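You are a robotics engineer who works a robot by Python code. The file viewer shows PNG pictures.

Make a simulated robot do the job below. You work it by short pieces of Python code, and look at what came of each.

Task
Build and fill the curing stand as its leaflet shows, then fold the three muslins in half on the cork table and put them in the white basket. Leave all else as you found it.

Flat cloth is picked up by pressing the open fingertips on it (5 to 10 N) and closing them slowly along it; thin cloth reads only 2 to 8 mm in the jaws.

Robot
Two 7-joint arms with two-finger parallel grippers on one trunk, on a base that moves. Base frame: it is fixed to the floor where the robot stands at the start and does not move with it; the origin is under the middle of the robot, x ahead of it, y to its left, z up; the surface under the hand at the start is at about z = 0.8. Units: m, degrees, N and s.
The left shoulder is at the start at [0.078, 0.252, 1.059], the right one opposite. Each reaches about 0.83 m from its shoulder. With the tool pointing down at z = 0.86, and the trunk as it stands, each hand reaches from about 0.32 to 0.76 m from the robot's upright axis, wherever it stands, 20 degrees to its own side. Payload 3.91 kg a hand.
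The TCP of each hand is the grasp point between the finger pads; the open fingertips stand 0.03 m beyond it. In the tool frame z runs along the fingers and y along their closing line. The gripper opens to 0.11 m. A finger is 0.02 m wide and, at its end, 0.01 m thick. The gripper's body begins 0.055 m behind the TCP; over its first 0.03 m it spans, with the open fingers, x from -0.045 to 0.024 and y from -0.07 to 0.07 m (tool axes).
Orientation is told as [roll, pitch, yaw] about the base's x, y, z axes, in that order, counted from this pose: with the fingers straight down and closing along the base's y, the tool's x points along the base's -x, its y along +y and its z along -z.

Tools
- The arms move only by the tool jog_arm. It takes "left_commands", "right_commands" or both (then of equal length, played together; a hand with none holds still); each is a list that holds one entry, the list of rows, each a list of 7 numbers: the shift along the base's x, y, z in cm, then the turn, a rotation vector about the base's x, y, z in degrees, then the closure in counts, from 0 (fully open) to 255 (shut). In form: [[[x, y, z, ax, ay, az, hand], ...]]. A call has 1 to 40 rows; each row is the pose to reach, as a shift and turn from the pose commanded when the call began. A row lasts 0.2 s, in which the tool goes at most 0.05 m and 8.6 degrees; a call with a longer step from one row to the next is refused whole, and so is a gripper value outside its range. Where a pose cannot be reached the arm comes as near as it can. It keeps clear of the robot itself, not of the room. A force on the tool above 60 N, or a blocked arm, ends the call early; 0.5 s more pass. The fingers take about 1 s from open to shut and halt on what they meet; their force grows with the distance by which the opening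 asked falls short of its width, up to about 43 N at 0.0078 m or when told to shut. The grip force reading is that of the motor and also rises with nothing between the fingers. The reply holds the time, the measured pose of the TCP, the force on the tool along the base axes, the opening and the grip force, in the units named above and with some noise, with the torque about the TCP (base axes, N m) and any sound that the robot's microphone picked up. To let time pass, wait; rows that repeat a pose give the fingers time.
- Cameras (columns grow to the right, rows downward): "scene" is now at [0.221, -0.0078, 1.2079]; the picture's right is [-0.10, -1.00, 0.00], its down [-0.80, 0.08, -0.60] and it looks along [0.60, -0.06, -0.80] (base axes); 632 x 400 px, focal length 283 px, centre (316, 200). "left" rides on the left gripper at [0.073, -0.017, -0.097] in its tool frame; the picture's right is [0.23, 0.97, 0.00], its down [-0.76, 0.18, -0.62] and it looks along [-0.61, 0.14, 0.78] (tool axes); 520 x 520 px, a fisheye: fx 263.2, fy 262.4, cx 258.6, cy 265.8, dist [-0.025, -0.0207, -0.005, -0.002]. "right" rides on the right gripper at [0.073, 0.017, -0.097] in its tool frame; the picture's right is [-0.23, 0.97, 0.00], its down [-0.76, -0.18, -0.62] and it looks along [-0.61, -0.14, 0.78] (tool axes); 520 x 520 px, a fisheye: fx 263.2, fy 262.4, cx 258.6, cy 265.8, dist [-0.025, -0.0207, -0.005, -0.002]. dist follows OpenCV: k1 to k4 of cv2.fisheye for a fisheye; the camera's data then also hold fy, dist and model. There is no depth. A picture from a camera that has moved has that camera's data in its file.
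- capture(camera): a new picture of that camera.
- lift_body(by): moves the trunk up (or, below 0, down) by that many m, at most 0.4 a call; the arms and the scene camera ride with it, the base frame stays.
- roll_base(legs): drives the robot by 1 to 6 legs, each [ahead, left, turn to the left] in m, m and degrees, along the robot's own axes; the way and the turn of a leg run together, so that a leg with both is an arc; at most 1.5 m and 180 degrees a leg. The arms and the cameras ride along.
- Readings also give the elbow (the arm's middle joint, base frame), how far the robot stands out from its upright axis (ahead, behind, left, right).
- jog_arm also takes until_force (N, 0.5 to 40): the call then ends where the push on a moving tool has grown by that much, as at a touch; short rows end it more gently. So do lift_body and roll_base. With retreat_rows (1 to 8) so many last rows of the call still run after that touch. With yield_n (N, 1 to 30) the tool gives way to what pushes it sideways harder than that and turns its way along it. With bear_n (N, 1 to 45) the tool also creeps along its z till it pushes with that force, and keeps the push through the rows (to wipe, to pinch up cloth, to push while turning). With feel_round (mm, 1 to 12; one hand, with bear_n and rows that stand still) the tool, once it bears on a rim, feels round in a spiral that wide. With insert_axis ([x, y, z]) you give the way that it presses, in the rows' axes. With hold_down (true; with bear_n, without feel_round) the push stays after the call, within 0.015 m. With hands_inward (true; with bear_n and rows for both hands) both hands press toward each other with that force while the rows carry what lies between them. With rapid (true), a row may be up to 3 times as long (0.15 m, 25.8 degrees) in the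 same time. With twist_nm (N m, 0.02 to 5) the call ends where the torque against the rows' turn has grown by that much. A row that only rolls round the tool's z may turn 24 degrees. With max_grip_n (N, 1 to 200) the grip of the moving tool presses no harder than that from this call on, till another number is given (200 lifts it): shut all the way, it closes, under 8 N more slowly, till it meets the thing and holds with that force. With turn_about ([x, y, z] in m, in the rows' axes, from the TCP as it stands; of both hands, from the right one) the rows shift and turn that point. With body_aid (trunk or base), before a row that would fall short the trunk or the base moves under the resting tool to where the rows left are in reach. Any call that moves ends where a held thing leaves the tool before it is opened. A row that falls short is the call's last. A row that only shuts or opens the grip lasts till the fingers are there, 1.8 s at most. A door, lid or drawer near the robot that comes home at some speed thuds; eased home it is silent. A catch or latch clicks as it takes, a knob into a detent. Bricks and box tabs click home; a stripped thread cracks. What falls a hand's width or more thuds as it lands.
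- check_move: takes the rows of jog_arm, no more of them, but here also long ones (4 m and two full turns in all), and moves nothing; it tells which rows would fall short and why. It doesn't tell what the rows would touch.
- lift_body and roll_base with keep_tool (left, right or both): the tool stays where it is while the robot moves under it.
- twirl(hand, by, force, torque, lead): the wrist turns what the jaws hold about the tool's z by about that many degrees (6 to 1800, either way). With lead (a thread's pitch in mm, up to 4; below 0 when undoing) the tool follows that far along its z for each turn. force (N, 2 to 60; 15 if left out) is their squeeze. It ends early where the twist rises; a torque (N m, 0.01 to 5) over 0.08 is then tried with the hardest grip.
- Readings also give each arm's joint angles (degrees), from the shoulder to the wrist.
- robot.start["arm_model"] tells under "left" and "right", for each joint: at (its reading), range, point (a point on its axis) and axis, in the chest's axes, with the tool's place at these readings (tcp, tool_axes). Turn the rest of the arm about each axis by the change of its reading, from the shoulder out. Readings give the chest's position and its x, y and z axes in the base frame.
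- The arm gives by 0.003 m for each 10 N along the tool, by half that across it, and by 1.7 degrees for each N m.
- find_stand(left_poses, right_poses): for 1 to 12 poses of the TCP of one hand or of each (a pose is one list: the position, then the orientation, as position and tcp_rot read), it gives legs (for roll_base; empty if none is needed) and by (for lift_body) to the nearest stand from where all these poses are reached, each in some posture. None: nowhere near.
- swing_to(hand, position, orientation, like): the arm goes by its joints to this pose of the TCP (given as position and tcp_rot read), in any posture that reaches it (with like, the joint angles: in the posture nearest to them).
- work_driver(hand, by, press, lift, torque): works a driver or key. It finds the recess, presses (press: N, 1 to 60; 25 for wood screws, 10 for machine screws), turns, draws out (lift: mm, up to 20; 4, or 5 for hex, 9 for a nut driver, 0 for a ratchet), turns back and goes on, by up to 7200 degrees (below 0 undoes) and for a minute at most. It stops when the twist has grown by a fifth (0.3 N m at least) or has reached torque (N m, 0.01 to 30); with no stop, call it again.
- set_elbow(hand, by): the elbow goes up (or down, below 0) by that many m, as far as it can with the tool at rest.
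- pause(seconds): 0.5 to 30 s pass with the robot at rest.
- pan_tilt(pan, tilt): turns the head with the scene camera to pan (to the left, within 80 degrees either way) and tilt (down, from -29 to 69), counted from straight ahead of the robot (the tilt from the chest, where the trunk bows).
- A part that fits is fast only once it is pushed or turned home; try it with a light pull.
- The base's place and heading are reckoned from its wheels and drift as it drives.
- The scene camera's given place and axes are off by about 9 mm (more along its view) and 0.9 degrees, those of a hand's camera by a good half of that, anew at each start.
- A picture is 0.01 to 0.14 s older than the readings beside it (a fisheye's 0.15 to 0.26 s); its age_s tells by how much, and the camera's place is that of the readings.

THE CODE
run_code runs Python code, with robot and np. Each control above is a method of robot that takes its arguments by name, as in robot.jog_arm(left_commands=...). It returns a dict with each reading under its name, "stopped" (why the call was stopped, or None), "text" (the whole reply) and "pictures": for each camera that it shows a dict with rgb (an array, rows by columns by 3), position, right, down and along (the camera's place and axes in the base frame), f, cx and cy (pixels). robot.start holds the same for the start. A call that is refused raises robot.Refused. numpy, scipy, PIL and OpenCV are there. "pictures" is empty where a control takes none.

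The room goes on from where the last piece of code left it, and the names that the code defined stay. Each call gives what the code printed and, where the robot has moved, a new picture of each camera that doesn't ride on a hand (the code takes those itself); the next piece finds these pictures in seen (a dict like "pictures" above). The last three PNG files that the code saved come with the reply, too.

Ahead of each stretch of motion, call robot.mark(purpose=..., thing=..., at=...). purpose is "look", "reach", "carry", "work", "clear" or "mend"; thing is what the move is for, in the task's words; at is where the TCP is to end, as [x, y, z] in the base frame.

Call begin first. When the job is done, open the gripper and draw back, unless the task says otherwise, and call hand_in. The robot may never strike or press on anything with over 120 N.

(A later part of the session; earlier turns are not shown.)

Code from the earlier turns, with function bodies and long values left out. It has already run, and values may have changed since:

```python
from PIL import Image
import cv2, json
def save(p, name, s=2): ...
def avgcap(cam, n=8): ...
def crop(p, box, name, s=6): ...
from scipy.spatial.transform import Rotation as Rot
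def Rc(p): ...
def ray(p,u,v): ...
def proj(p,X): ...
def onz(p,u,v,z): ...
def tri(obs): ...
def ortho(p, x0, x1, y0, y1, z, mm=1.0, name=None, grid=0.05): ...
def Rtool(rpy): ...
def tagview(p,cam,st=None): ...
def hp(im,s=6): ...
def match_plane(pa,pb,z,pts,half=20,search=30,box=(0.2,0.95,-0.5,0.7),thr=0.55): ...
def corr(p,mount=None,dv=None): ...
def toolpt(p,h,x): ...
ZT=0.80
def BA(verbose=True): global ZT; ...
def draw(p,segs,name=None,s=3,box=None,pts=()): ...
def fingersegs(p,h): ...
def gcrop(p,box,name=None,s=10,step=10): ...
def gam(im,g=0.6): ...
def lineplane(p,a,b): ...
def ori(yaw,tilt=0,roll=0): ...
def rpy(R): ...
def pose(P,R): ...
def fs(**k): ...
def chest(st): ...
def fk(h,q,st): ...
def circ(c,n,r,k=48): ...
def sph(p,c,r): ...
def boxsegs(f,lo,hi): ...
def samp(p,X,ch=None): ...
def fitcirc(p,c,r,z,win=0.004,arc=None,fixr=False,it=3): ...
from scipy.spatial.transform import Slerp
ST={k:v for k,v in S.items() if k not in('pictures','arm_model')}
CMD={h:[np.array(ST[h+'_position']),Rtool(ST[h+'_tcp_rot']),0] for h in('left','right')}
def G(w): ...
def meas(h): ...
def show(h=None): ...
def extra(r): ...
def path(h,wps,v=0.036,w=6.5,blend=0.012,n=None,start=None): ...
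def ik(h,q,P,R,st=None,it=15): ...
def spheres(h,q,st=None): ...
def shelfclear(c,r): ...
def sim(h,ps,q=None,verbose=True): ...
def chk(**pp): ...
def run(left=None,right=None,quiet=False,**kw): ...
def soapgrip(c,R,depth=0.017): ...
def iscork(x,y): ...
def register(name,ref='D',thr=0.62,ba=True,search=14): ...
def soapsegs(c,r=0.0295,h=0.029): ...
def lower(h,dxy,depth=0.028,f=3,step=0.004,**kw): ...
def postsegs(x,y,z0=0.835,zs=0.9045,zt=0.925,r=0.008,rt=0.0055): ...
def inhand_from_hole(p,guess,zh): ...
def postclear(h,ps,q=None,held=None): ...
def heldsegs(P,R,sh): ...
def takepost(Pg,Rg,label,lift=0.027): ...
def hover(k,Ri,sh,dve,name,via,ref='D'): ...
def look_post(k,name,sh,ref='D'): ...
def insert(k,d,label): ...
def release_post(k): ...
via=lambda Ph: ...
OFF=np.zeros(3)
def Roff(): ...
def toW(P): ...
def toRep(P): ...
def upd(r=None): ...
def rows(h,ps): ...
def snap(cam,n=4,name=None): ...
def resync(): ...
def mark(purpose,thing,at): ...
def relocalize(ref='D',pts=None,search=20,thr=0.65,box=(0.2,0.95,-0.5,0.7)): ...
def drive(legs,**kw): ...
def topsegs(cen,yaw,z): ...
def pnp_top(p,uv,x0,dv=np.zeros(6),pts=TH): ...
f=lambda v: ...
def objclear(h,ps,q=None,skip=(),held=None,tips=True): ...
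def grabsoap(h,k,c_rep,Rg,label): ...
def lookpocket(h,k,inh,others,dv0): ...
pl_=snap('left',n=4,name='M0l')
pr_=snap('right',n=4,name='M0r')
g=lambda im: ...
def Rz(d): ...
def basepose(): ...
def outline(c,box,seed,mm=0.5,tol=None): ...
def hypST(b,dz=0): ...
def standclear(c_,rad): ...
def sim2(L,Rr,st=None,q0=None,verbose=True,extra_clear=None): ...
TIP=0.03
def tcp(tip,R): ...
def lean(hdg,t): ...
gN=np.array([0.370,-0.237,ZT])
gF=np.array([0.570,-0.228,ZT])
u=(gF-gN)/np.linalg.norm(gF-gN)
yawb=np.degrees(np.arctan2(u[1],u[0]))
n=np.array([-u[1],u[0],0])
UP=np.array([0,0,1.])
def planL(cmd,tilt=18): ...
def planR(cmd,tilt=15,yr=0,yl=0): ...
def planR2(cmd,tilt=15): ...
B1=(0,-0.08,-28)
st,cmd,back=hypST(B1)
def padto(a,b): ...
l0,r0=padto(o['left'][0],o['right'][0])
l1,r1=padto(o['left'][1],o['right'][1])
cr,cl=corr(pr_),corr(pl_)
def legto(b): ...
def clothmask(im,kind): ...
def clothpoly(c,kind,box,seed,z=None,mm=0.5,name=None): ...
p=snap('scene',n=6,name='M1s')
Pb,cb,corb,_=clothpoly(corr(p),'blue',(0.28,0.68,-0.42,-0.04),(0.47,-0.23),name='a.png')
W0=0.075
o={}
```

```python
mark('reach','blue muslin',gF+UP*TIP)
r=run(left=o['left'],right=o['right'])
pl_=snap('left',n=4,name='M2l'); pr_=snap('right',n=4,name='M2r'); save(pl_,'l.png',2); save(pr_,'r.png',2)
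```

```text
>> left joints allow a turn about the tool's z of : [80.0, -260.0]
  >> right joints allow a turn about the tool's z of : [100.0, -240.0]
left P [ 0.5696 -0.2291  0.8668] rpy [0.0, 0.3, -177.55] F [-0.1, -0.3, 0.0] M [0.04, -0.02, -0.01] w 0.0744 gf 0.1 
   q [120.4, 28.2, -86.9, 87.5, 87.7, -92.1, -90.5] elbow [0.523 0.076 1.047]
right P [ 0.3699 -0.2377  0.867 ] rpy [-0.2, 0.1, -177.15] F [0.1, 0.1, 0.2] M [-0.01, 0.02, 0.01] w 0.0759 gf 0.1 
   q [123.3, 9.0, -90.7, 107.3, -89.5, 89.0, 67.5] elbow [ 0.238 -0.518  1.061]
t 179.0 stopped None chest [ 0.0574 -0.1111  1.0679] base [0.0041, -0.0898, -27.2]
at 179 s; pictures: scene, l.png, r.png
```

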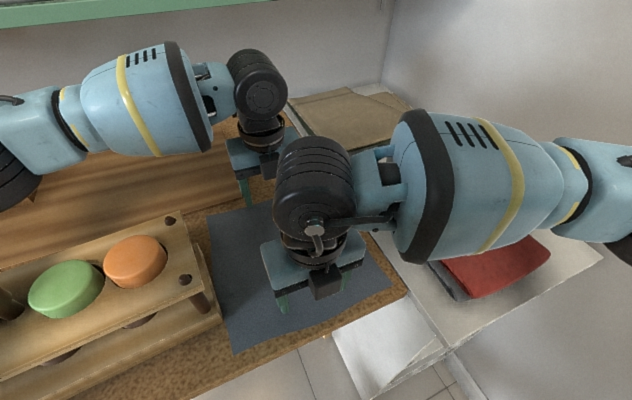

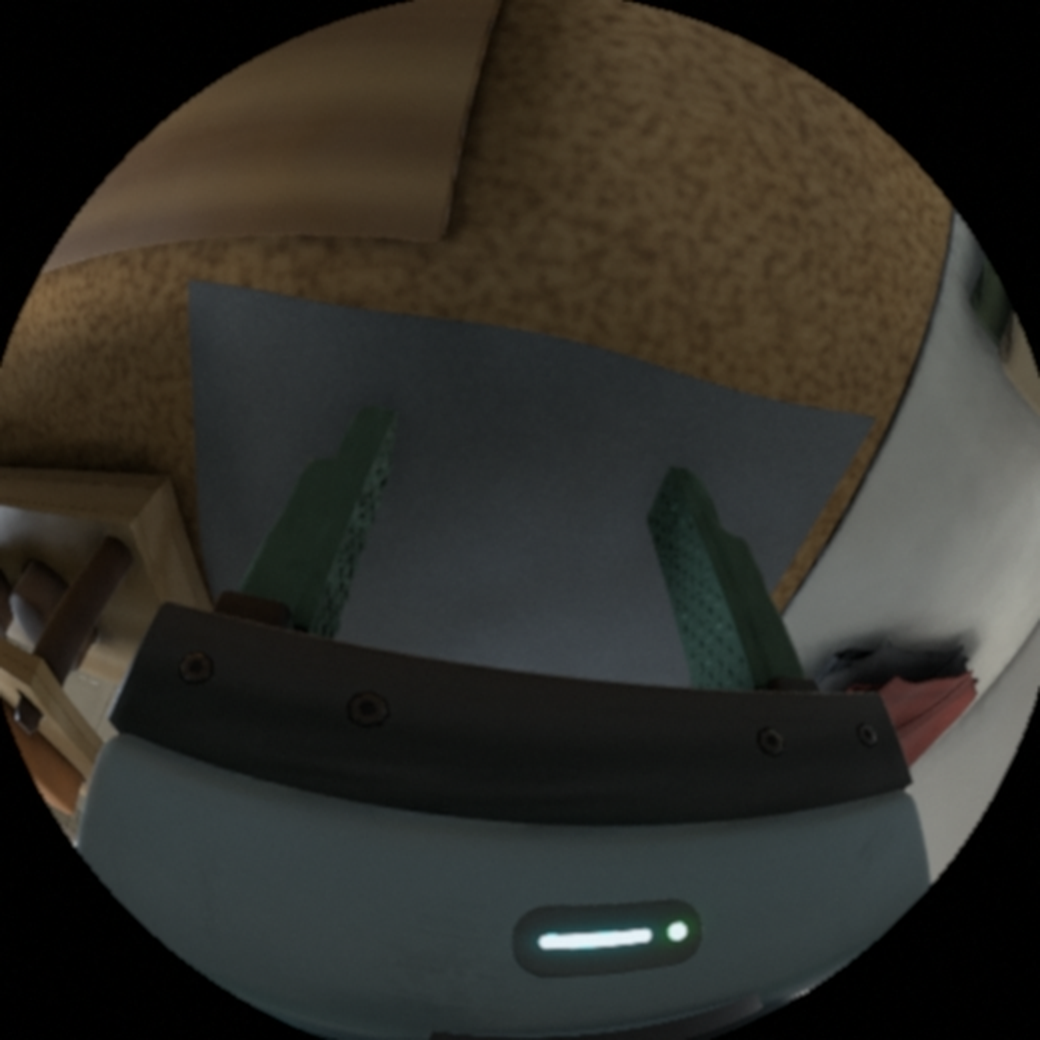

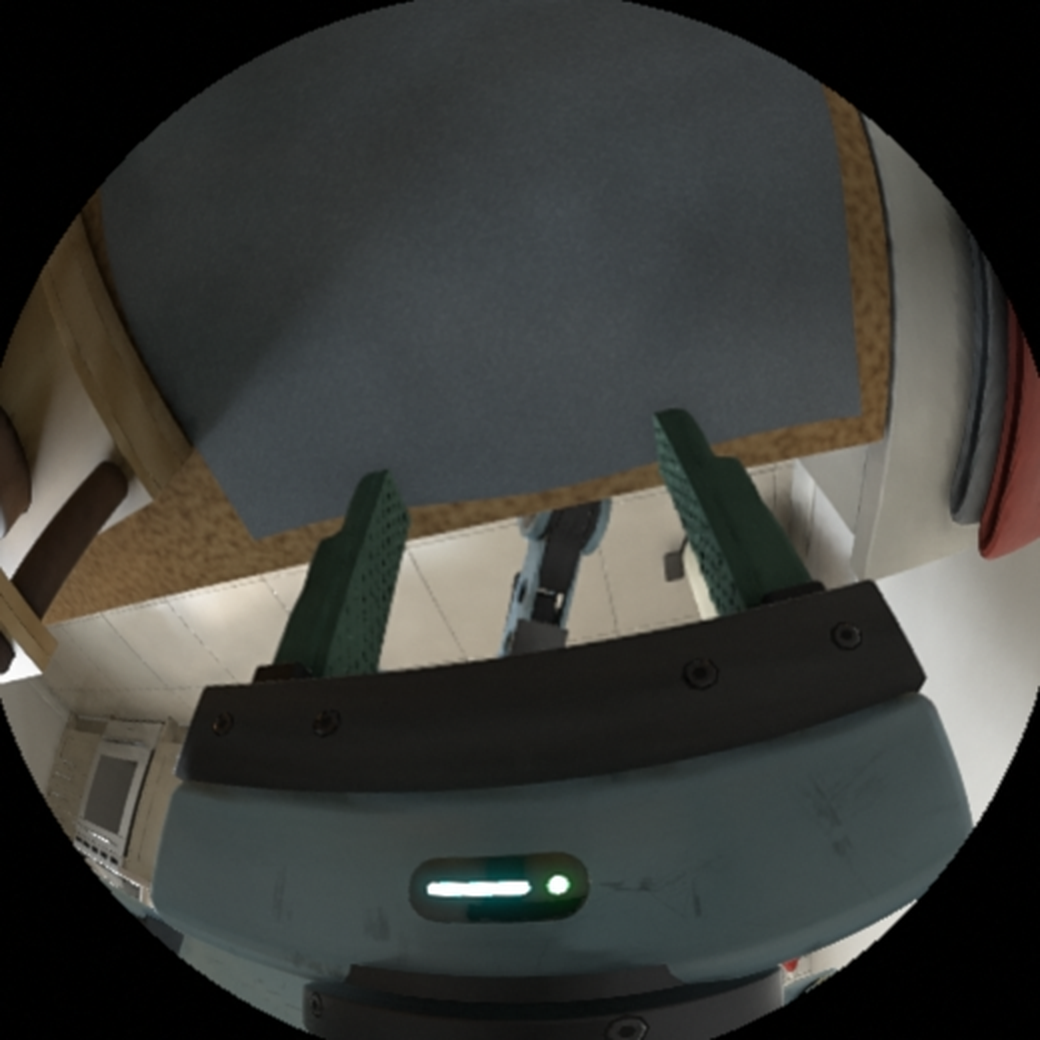

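```python
def hview(p,h,box,z=None,name=None,mm=0.5):
    z=ZT+0.001 if z is None else z; x0,x1,y0,y1=box; im=ortho(corr(p),x0,x1,y0,y1,z,mm,None,0.05); im=np.ascontiguousarray((255*(im/255.)**0.6).astype(np.uint8))
    P,R=np.array(p['st'][h+'_position']),Rtool(p['st'][h+'_tcp_rot']); c=P+R[:,2]*(z-P[2])/R[2,2]; w=p['st'][h+'_grip_width']/2
    for s in(-1,1):
        pts=[c+R@np.array([a,s*b,0]) for a,b in((.01,w),(.01,w+.01),(-.01,w+.01),(-.01,w))]
        cv2.polylines(im,[np.array([[(y1-q[1])*1000/mm,(x1-q[0])*1000/mm] for q in pts]).round().astype(np.int32)],True,(255,0,0),1)
    return im
box=(0.28,0.68,-0.42,-0.04)
Image.fromarray(np.hstack([hview(pl_,'left',box),hview(pr_,'right',box)])).save('a.png')
cl,cr=corr(pl_),corr(pr_)
a,b=onz(cl,190/2,281/2,ZT+.001),onz(cl,875/2,418/2,ZT+.001); print('far corners',a,b,(a+b)/2,np.linalg.norm(a-b))
a,b=onz(cr,256/2,540/2,ZT+.001),onz(cr,861/2,415/2,ZT+.001); print('near corners',a,b,(a+b)/2,np.linalg.norm(a-b))
```

```text
far corners [ 0.5961 -0.107   0.8034] [ 0.6109 -0.3614  0.8034] [ 0.6035 -0.2342  0.8034] 0.2547600729805062
near corners [ 0.341  -0.1116  0.8034] [ 0.3564 -0.3695  0.8034] [ 0.3487 -0.2406  0.8034] 0.25839863418391706
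at 179 s; pictures: a.png
```

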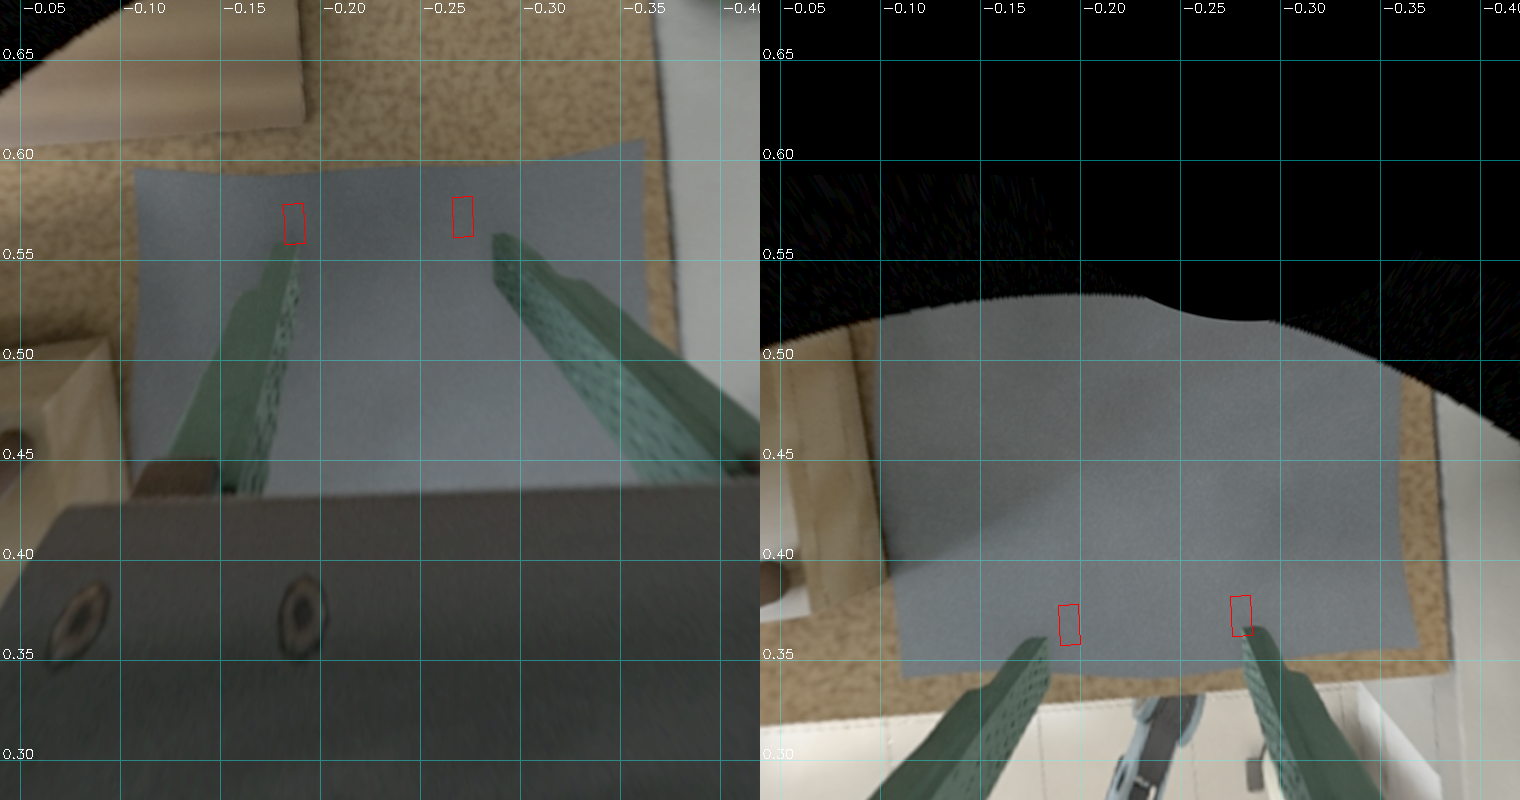

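```python
def down(tg,gap=0.005,zs=None):
    zs=ZT+0.003 if zs is None else zs
    o={h:path(h,[(tcp([tg[h][0],tg[h][1],zs+0.012],CMD[h][1]),None,None),(tcp([tg[h][0],tg[h][1],zs+gap],CMD[h][1]),None,None,0.012)],n=5) for h in tg}
    return run(**o,quiet=True)
def pinch(f=7,nstill=5,step=0.0075,shift=None):
    o={}
    for h in('left','right'):
        P,R,g=CMD[h]; w0=0.11*(1-g/255); ws=list(np.arange(w0-step,0.0125,-step))+[0,0]
        sh=np.zeros(3) if shift is None else np.array(shift)
        o[h]=[(P,R,g)]*nstill+[(P+sh*(w0-max(w,0.005))/2,R,G(w)) for w in ws]
    return run(**o,bear_n=f)
tg={'left':(0.566,-0.2355),'right':(0.374,-0.2365)}
down(tg); show()
mark('work','blue muslin',[0.566,-0.2355,ZT+0.032])
r=pinch(); print(r['text'])
pl_=snap('left',n=3,name='M3l'); pr_=snap('right',n=3,name='M3r')
def both(name='h.png',s=1.5,gm=0.65):
    a=np.hstack([pl_['rgb'],pr_['rgb']]); a=(255*(a/255.)**gm).astype(np.uint8); Image.fromarray(a).resize((int(a.shape[1]*s),int(a.shape[0]*s)),Image.LANCZOS).save(name)
both()
```

```text
>> left joints allow a turn about the tool's z of : [80.0, -260.0]
  >> right joints allow a turn about the tool's z of : [100.0, -240.0]
left P [ 0.566  -0.2364  0.8405] rpy [0.0, 0.3, -177.45] F [0.2, -0.3, 0.1] M [0.03, 0.01, 0.01] w 0.0744 gf 0.0 
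   q [117.9, 27.0, -87.7, 86.7, 85.5, -89.9, -90.0] elbow [0.522 0.069 1.033]
right P [ 0.3735 -0.2376  0.8405] rpy [-0.2, 0.1, -177.25] F [-0.1, -0.2, 0.1] M [0.03, 0.0, 0.0] w 0.0759 gf 0.0 
   q [120.9, 8.7, -93.0, 106.2, -92.5, 87.1, 66.9] elbow [ 0.239 -0.516  1.046]
t 180.3 stopped None chest [ 0.0573 -0.1112  1.0679] base [0.0041, -0.0899, -27.2]
  >> left_mean force : [0.03, -0.05, 6.78]
  >> right_mean force : [0.13, -0.03, 6.76]
  >> left joints allow a turn about the tool's z of : [80.0, -260.0]
  >> right joints allow a turn about the tool's z of : [100.0, -240.0]
left P [ 0.5656 -0.2372  0.8329] rpy [0.4, -0.1, -177.55] F [-0.2, -1.1, 7.2] M [0.0, 0.0, 0.01] w 0.0104 gf 20.8 
   q [116.7, 27.0, -87.4, 86.3, 84.9, -89.3, -90.5] elbow [0.521 0.069 1.027]
right P [ 0.3741 -0.237   0.8361] rpy [-0.2, 0.2, -177.35] F [-0.3, -0.5, 6.6] M [-0.02, -0.05, -0.01] w 0.0022 gf 16.3 
   q [120.2, 8.6, -93.1, 105.9, -93.2, 87.0, 66.9] elbow [ 0.239 -0.515  1.042]
t 196.1 stopped None chest [ 0.0564 -0.1107  1.0681] base [0.0041, -0.0899, -27.2]
t: 196.1
left_position: [0.5674, -0.2337, 0.8329]
left_tcp_rot: [0.4, -0.1, -176.9]
left_ft_force: [-0.2, -1.1, 7.2]
left_mean force: [0.03, -0.05, 6.78]
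left_moment: [0.0, 0.0, 0.01]
left_grip_width: 0.0104
left_finger_force: 20.8
left_joint angles: [116.7, 27.0, -87.4, 86.3, 84.9, -89.3, -90.5]
left_elbow: [0.519, 0.0721, 1.0269]
right_position: [0.3759, -0.2357, 0.8361]
right_tcp_rot: [-0.2, 0.2, -176.7]
right_ft_force: [-0.3, -0.5, 6.6]
right_mean force: [0.13, -0.03, 6.76]
right_moment: [-0.02, -0.05, -0.01]
right_grip_width: 0.0022
right_finger_force: 16.3
right_joint angles: [120.2, 8.6, -93.1, 105.9, -93.2, 87.0, 66.9]
right_elbow: [0.2439, -0.515, 1.0421]
left joints allow a turn about the tool's z of: [80.0, -260.0]
right joints allow a turn about the tool's z of: [100.0, -240.0]
trunk travel left (down, up): [-0.319, 0.195]
robot x, y, heading: [0.0041, -0.0899, -27.2]
stands out: [0.65, 0.31, 0.44, 0.33]
chest position: [0.0568, -0.113, 1.0681]
chest axes: [[0.7497, -0.3862, -0.5374], [0.458, 0.8889, 0.0002], [0.4776, -0.2463, 0.8433]]
head pan, tilt: [7.9, 47.9]
at 196 s; pictures: scene, h.png
```

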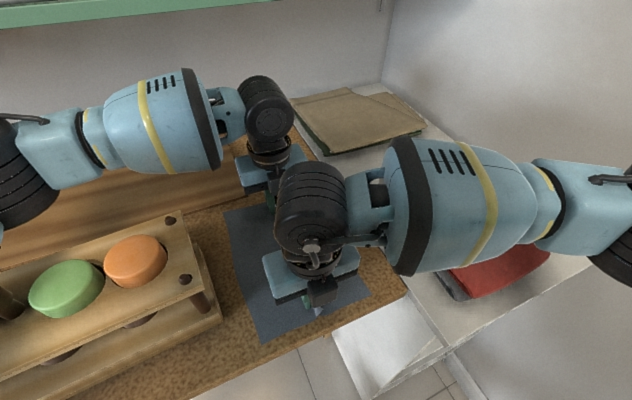

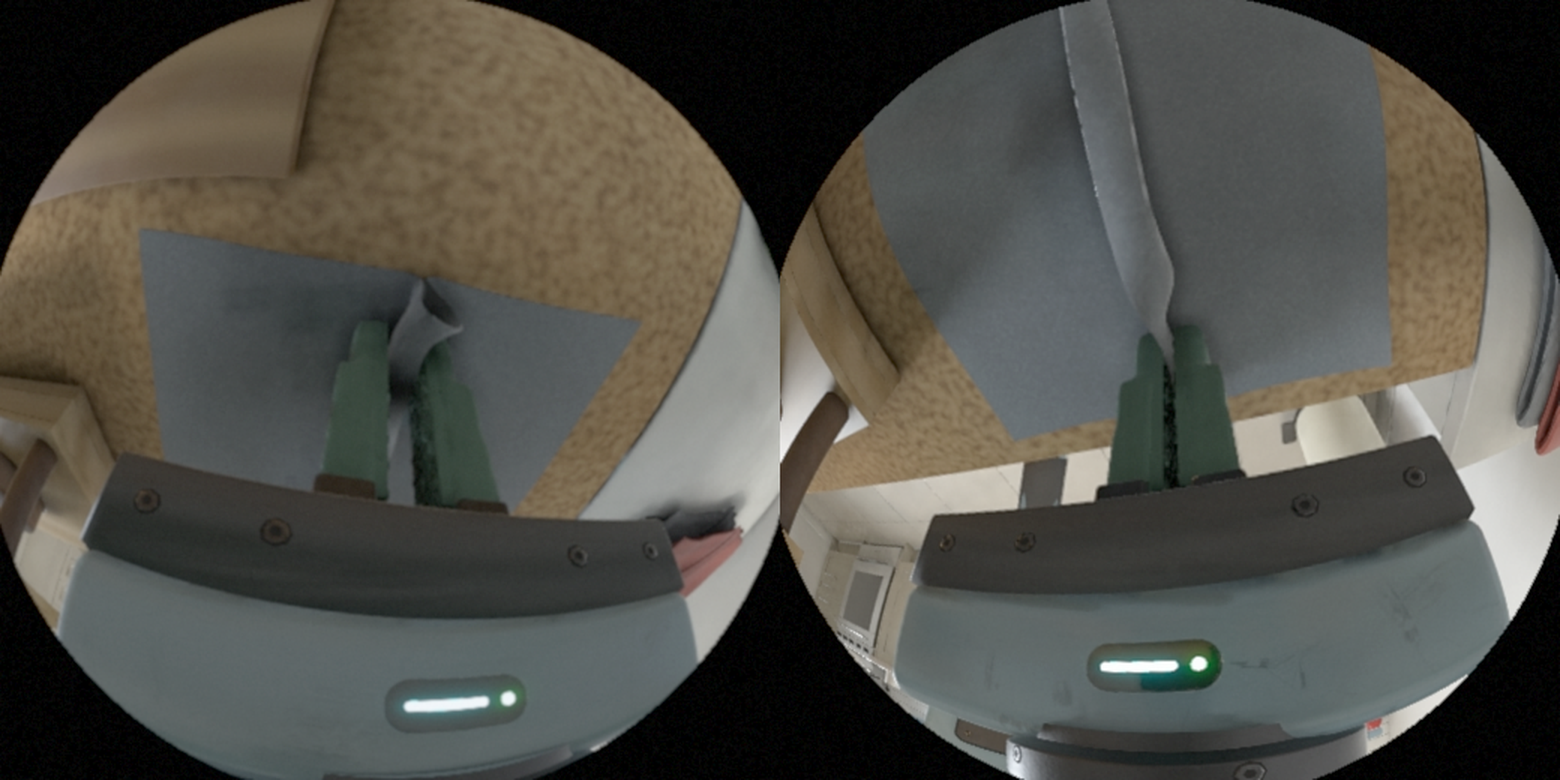

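```python
PIN={h:CMD[h][0].copy() for h in CMD}
R=ori(yawb+180); o={}
for h,s in(('left',-1),('right',1)):
    P=PIN[h]+u*s*0.001
    o[h]=path(h,[(P+UP*0.02,R,255,0.012),(P+UP*0.105+n*0.035,R,255,0.02)],n=11)
sim2(o['left'],o['right'])
mark('work','blue muslin',o['left'][-1][0])
r=run(**o)
pl_=snap('left',n=3,name='M4l'); pr_=snap('right',n=3,name='M4r'); both(); ps_=snap('scene',n=3); gcrop(ps_,(180,130,420,370),'s.png',4)
```

```text
11 rows err 0.0002 {'shelf': (0.046, 'left', 'fore', 9), 'stand': (0.045, 'left', 'elbow', 0), 'self': (0.043, 'body', 'cam', 10), 'x': (9,)} limits {'left': (16, 'q6', 10), 'right': (20, 'q6', 9)} 
   qL [126.  32. -82.  92.  93. -99. -89.] qR [129.   3. -84. 102. -82.  95.  70.] elbows [0.52 0.1  1.08] [ 0.25 -0.48  1.1 ]
  >> left joints allow a turn about the tool's z of : [80.0, -260.0]
  >> right joints allow a turn about the tool's z of : [100.0, -240.0]
left P [ 0.5637 -0.2014  0.934 ] rpy [-0.5, 0.4, -177.15] F [0.0, -0.4, -0.4] M [0.05, -0.01, 0.0] w 0.01 gf 20.3 
   q [125.3, 32.2, -82.8, 92.2, 92.4, -99.1, -88.9] elbow [0.524 0.099 1.077]
right P [ 0.3741 -0.2019  0.9374] rpy [0.2, -0.1, -177.25] F [-0.1, 0.2, -0.3] M [-0.04, -0.01, 0.02] w 0.0022 gf 16.2 
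   q [128.7, 2.7, -83.9, 102.4, -82.5, 95.0, 69.7] elbow [ 0.253 -0.484  1.097]
t 198.7 stopped None chest [ 0.057  -0.1111  1.069 ] base [0.0041, -0.0899, -27.2]
at 199 s; pictures: scene, h.png, s.png
```

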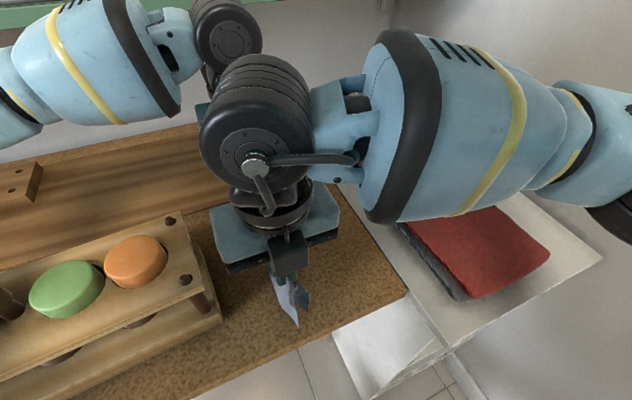

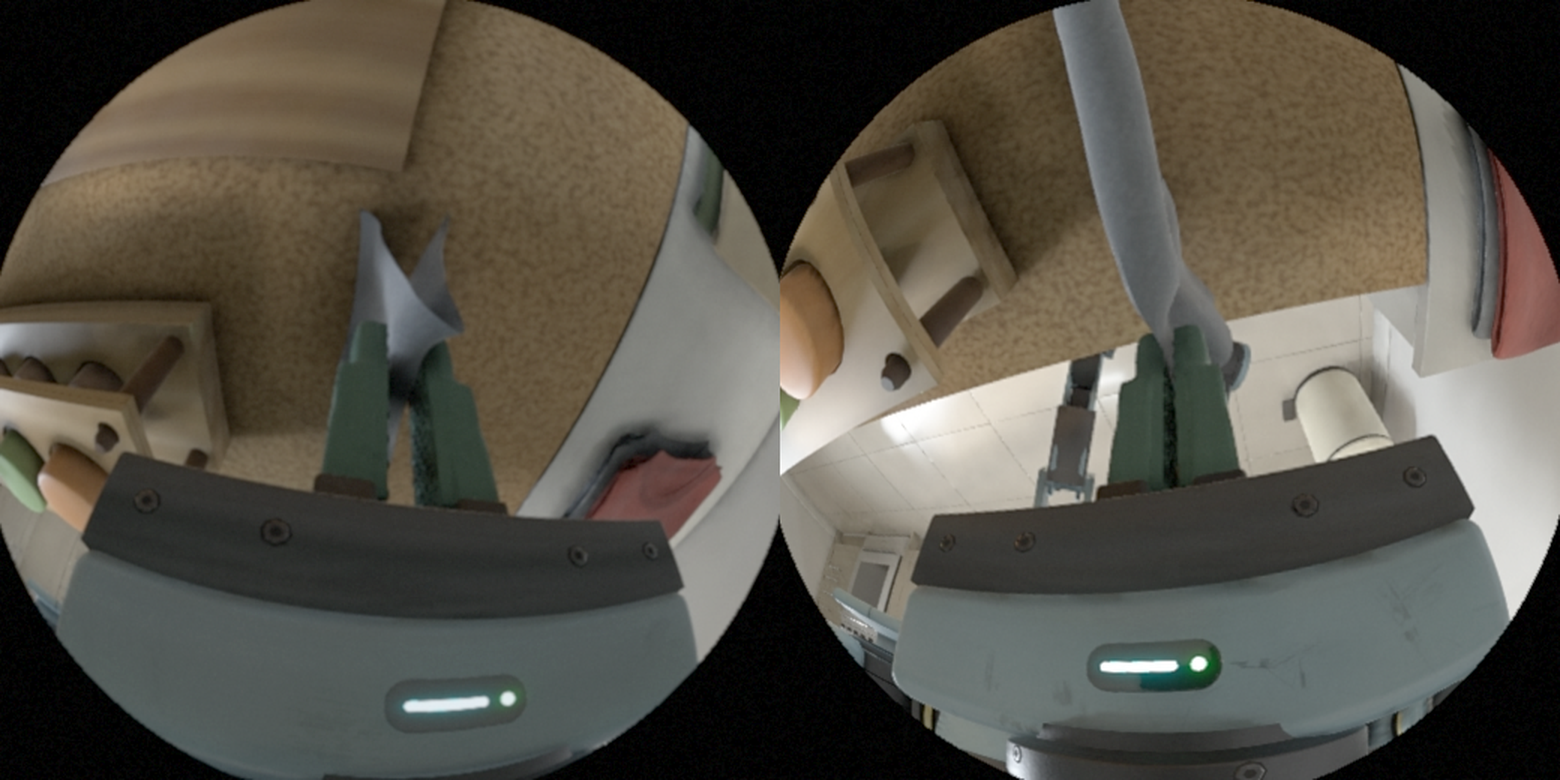

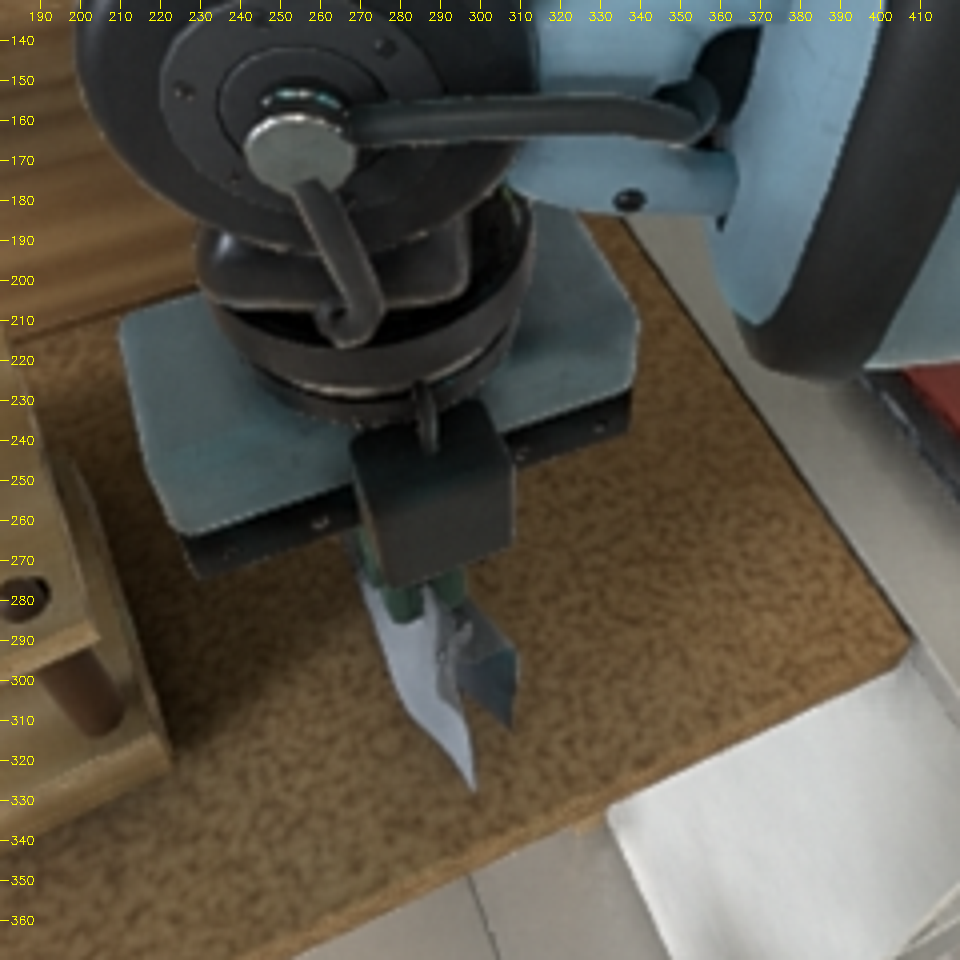

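```python
Rt=lean(yawb+90,15)@R; o={}; TIP0={}
for h,s in(('left',-1),('right',1)):
    t0=PIN[h]+u*s*0.001+R[:,2]*TIP; TIP0[h]=t0       # fingertip centre when pressed on the cloth
    Rh=lean(yawb+90,2)@R
    o[h]=path(h,[(tcp(t0+UP*0.100+n*0.02,Rh),Rh,255,0.016),(tcp(t0+UP*0.009-n*0.075,Rt),Rt,255,0.016)],n=12)
sim2(o['left'],o['right']); chk(**o)
mark('work','blue muslin',o['left'][-1][0])
r=run(**o)
pl_=snap('left',n=3,name='M5l'); pr_=snap('right',n=3,name='M5r'); both(); ps_=snap('scene',n=3); gcrop(ps_,(200,140,440,380),'s.png',4)
```

```text
12 rows err 0.0001 {'shelf': (0.047, 'left', 'fore', 0), 'stand': (0.037, 'left', 'elbow', 11), 'self': (0.042, 'body', 'cam', 4), 'x': (9,)} limits {'left': (14, 'q6', 11), 'right': (20, 'q6', 0)} 
   qL [ 120.    0.  -92.   49.   87. -101. -101.] qR [114.  26. -85. 107. -87.  82.  49.] elbows [ 0.47 -0.08  1.04] [ 0.17 -0.59  1.01]
check: every row is in reach
  >> left joints allow a turn about the tool's z of : [70.0, -270.0]
  >> right joints allow a turn about the tool's z of : [120.0, -220.0]
left P [ 0.5687 -0.319   0.8367] rpy [-15.3, 0.4, -177.15] F [-0.9, 0.2, -0.4] M [-0.01, -0.1, -0.02] w 0.01 gf 20.3 
   q [119.1, 0.1, -91.2, 48.6, 85.1, -101.8, -100.8] elbow [ 0.47  -0.077  1.038]
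right P [ 0.3782 -0.3199  0.8401] rpy [-14.6, -0.2, -177.55] F [0.0, 0.1, 0.2] M [-0.01, -0.02, -0.01] w 0.0022 gf 16.9 
   q [113.3, 26.3, -85.0, 107.0, -88.0, 82.2, 49.4] elbow [ 0.17  -0.592  1.011]
t 202.1 stopped None chest [ 0.057  -0.111   1.0691] base [0.0041, -0.0898, -27.2]
at 202 s; pictures: scene, h.png, s.png
```

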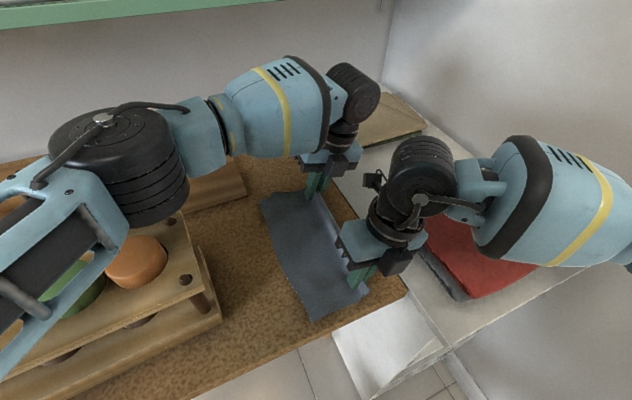

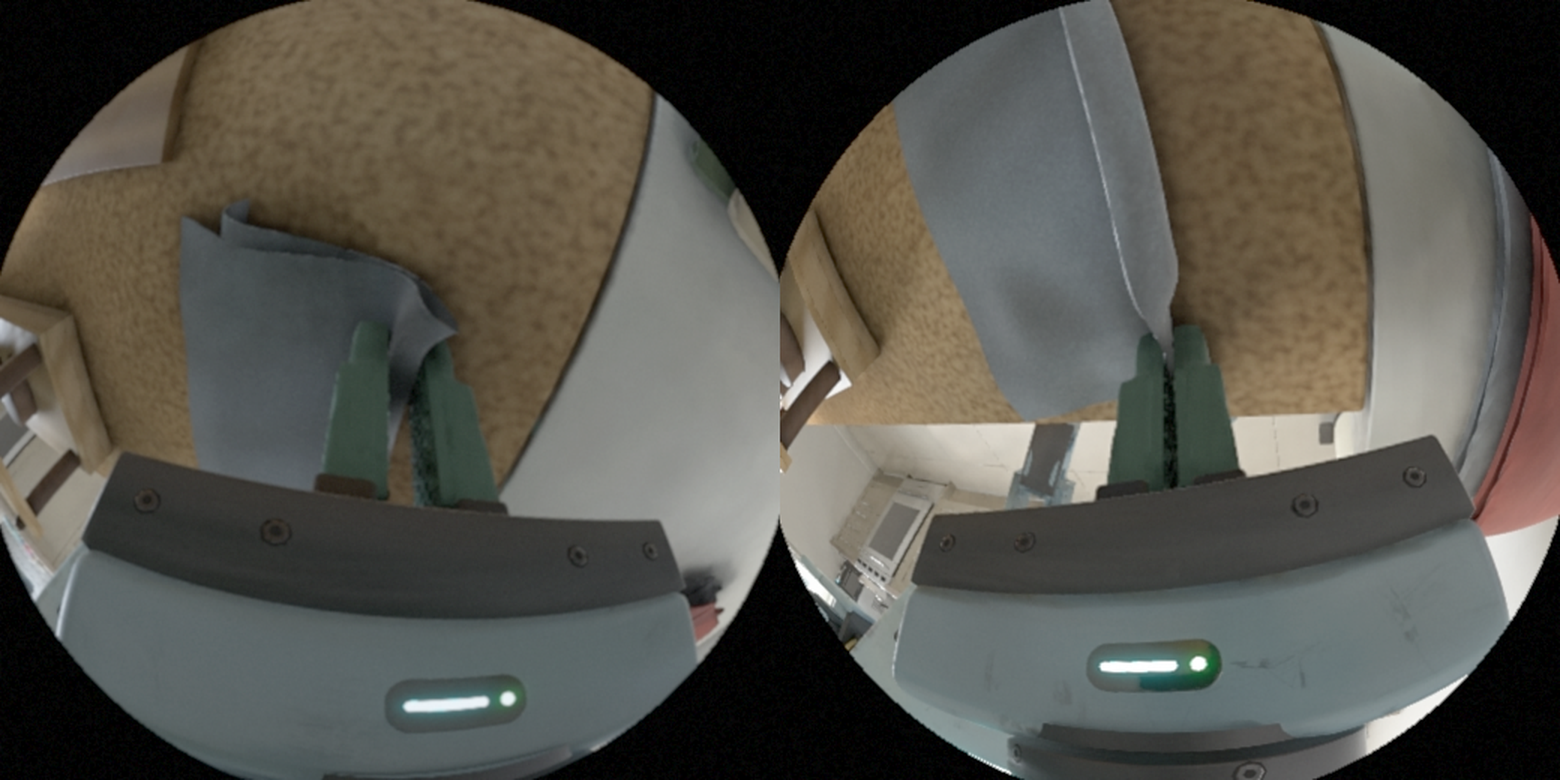

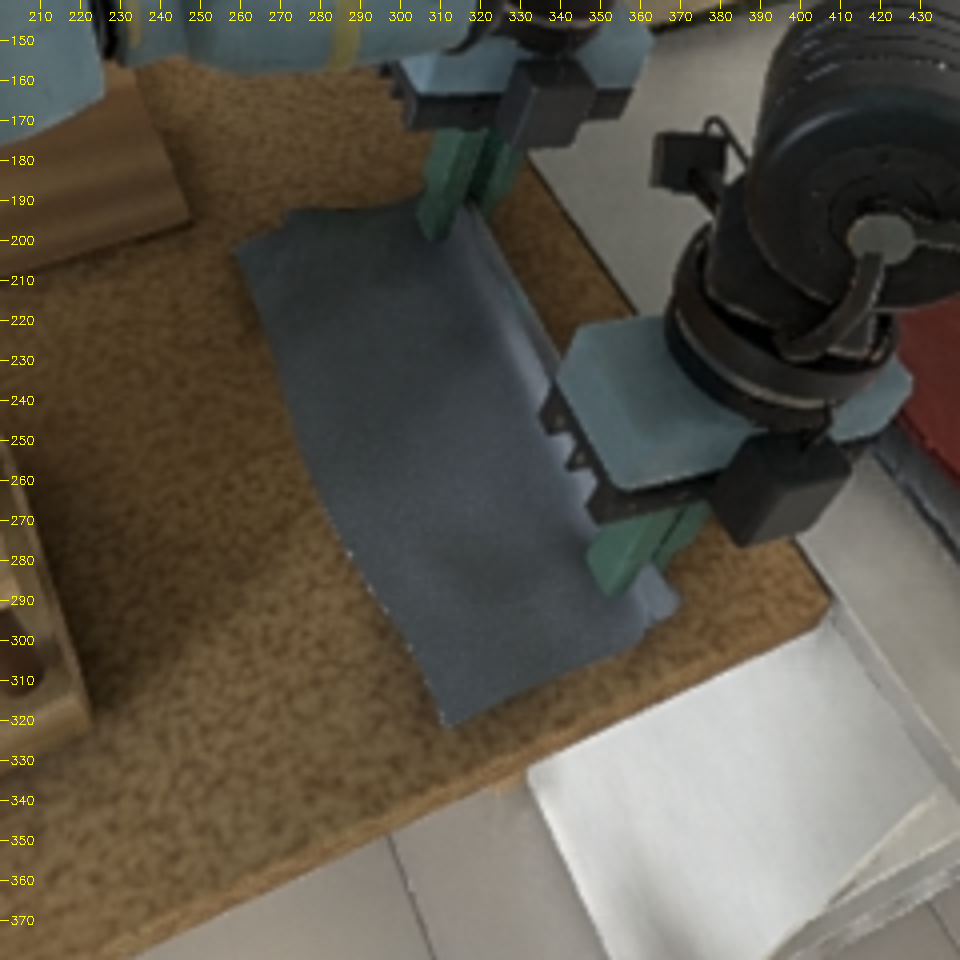

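```python
pl_=snap('left',n=6,name='M5l'); pr_=snap('right',n=6,name='M5r')
def zoom(p,box,name,s=5,gm=0.6):
    q=dict(p); q['rgb']=(255*(p['rgb']/255.)**gm).astype(np.uint8); gcrop(q,box,name,s)
zoom(pl_,(100,110,330,280),'a.png',5)
box=(0.30,0.66,-0.42,-0.14)
Image.fromarray(np.hstack([hview(pl_,'left',box,ZT+0.004),hview(pr_,'right',box,ZT+0.004)])).save('b.png')
```

```text
at 202 s; pictures: a.png, b.png
```

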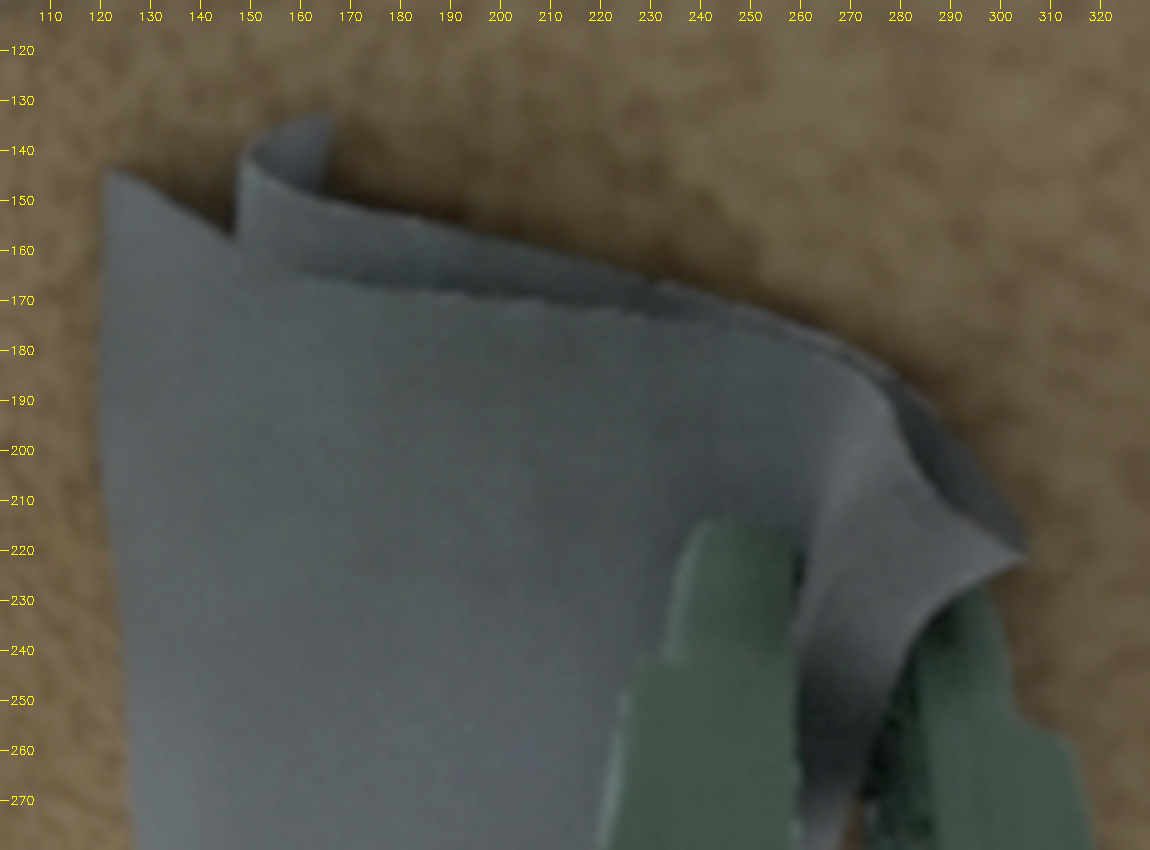

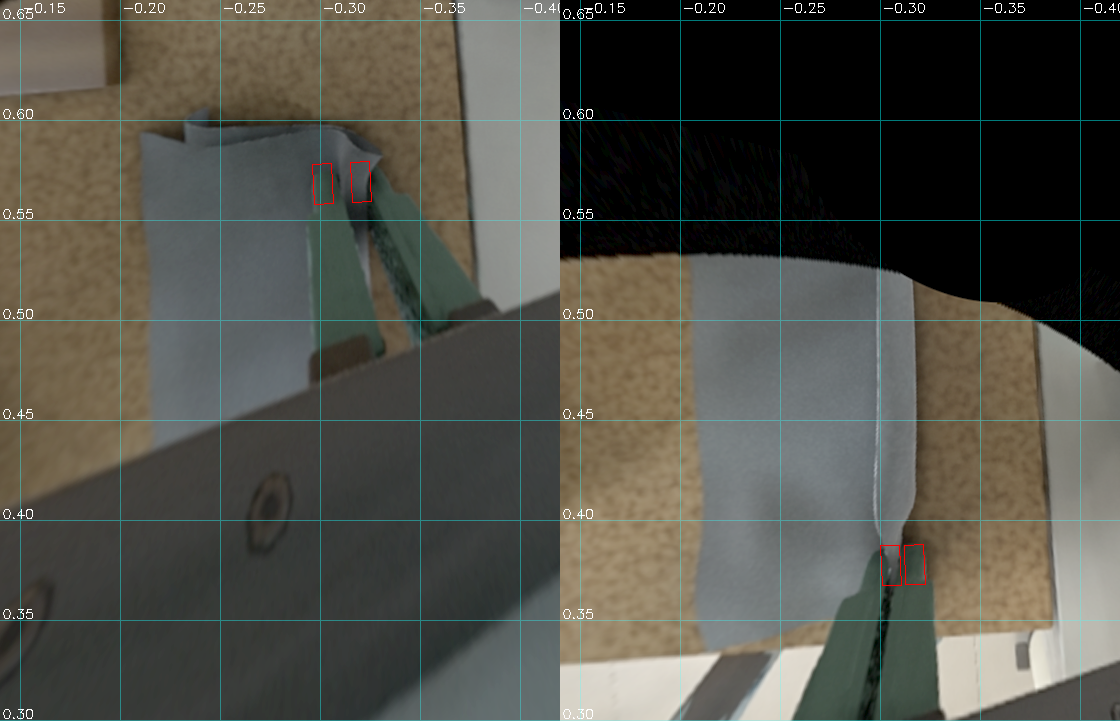

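```python
o={}
for h in('left','right'):
    t0=TIP0[h]; w0=ST[h+'_grip_width']
    a=path(h,[(tcp(t0+UP*0.010-n*0.100,Rt),Rt,255,0.012)],n=4)
    b=[(tcp(t0+UP*(0.010+0.008*k/3)-n*(0.100+0.02*k/3),Rt),Rt,G(0.008+0.040*k/3)) for k in(1,2,3)]
    o[h]=a+b
sim2(o['left'],o['right'])
mark('work','blue muslin',o['left'][-1][0])
r=run(**o)
pl_=snap('left',n=3,name='M6l'); pr_=snap('right',n=3,name='M6r'); both(); ps_=snap('scene',n=3); gcrop(ps_,(200,140,440,380),'s.png',4)
```

```text
7 rows err 0.0013 {'shelf': (0.098, 'left', 'fore', 0), 'stand': (0.035, 'left', 'elbow', 0), 'self': (0.031, 'fore', 'cam', 6), 'x': (9,)} limits {'left': (3, 'q2', 6), 'right': (31, 'q6', 6)} 
   qL [ 120.  -20.  -92.   11.   84. -101. -119.] qR [114.  31. -83. 106. -85.  84.  43.] elbows [ 0.39 -0.16  1.05] [ 0.15 -0.61  1.02]
  >> left hand out of reach, approached as far as the arm can : row 7 (row 7: the arm is stretched; short by 0.006 m and 0.0 degrees)
  >> left joints allow a turn about the tool's z of : [60.0, -280.0]
  >> right joints allow a turn about the tool's z of : [130.0, -210.0]
left P [ 0.57   -0.3582  0.8437] rpy [-15.3, 0.0, -177.65] F [-0.7, 0.0, -0.8] M [0.03, -0.09, -0.03] w 0.0474 gf 0.0 
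   q [119.7, -15.0, -91.3, 21.6, 83.5, -101.3, -113.5] elbow [ 0.413 -0.145  1.042]
right P [ 0.381  -0.3647  0.8497] rpy [-14.7, -0.2, -177.55] F [-0.1, 0.2, 0.0] M [-0.03, -0.01, 0.0] w 0.0477 gf 0.1 
   q [113.8, 31.3, -83.5, 105.4, -85.7, 84.0, 42.9] elbow [ 0.148 -0.611  1.016]
t 203.9 stopped None chest [ 0.0569 -0.1111  1.069 ] base [0.0041, -0.0898, -27.2]
at 204 s; pictures: scene, h.png, s.png
```

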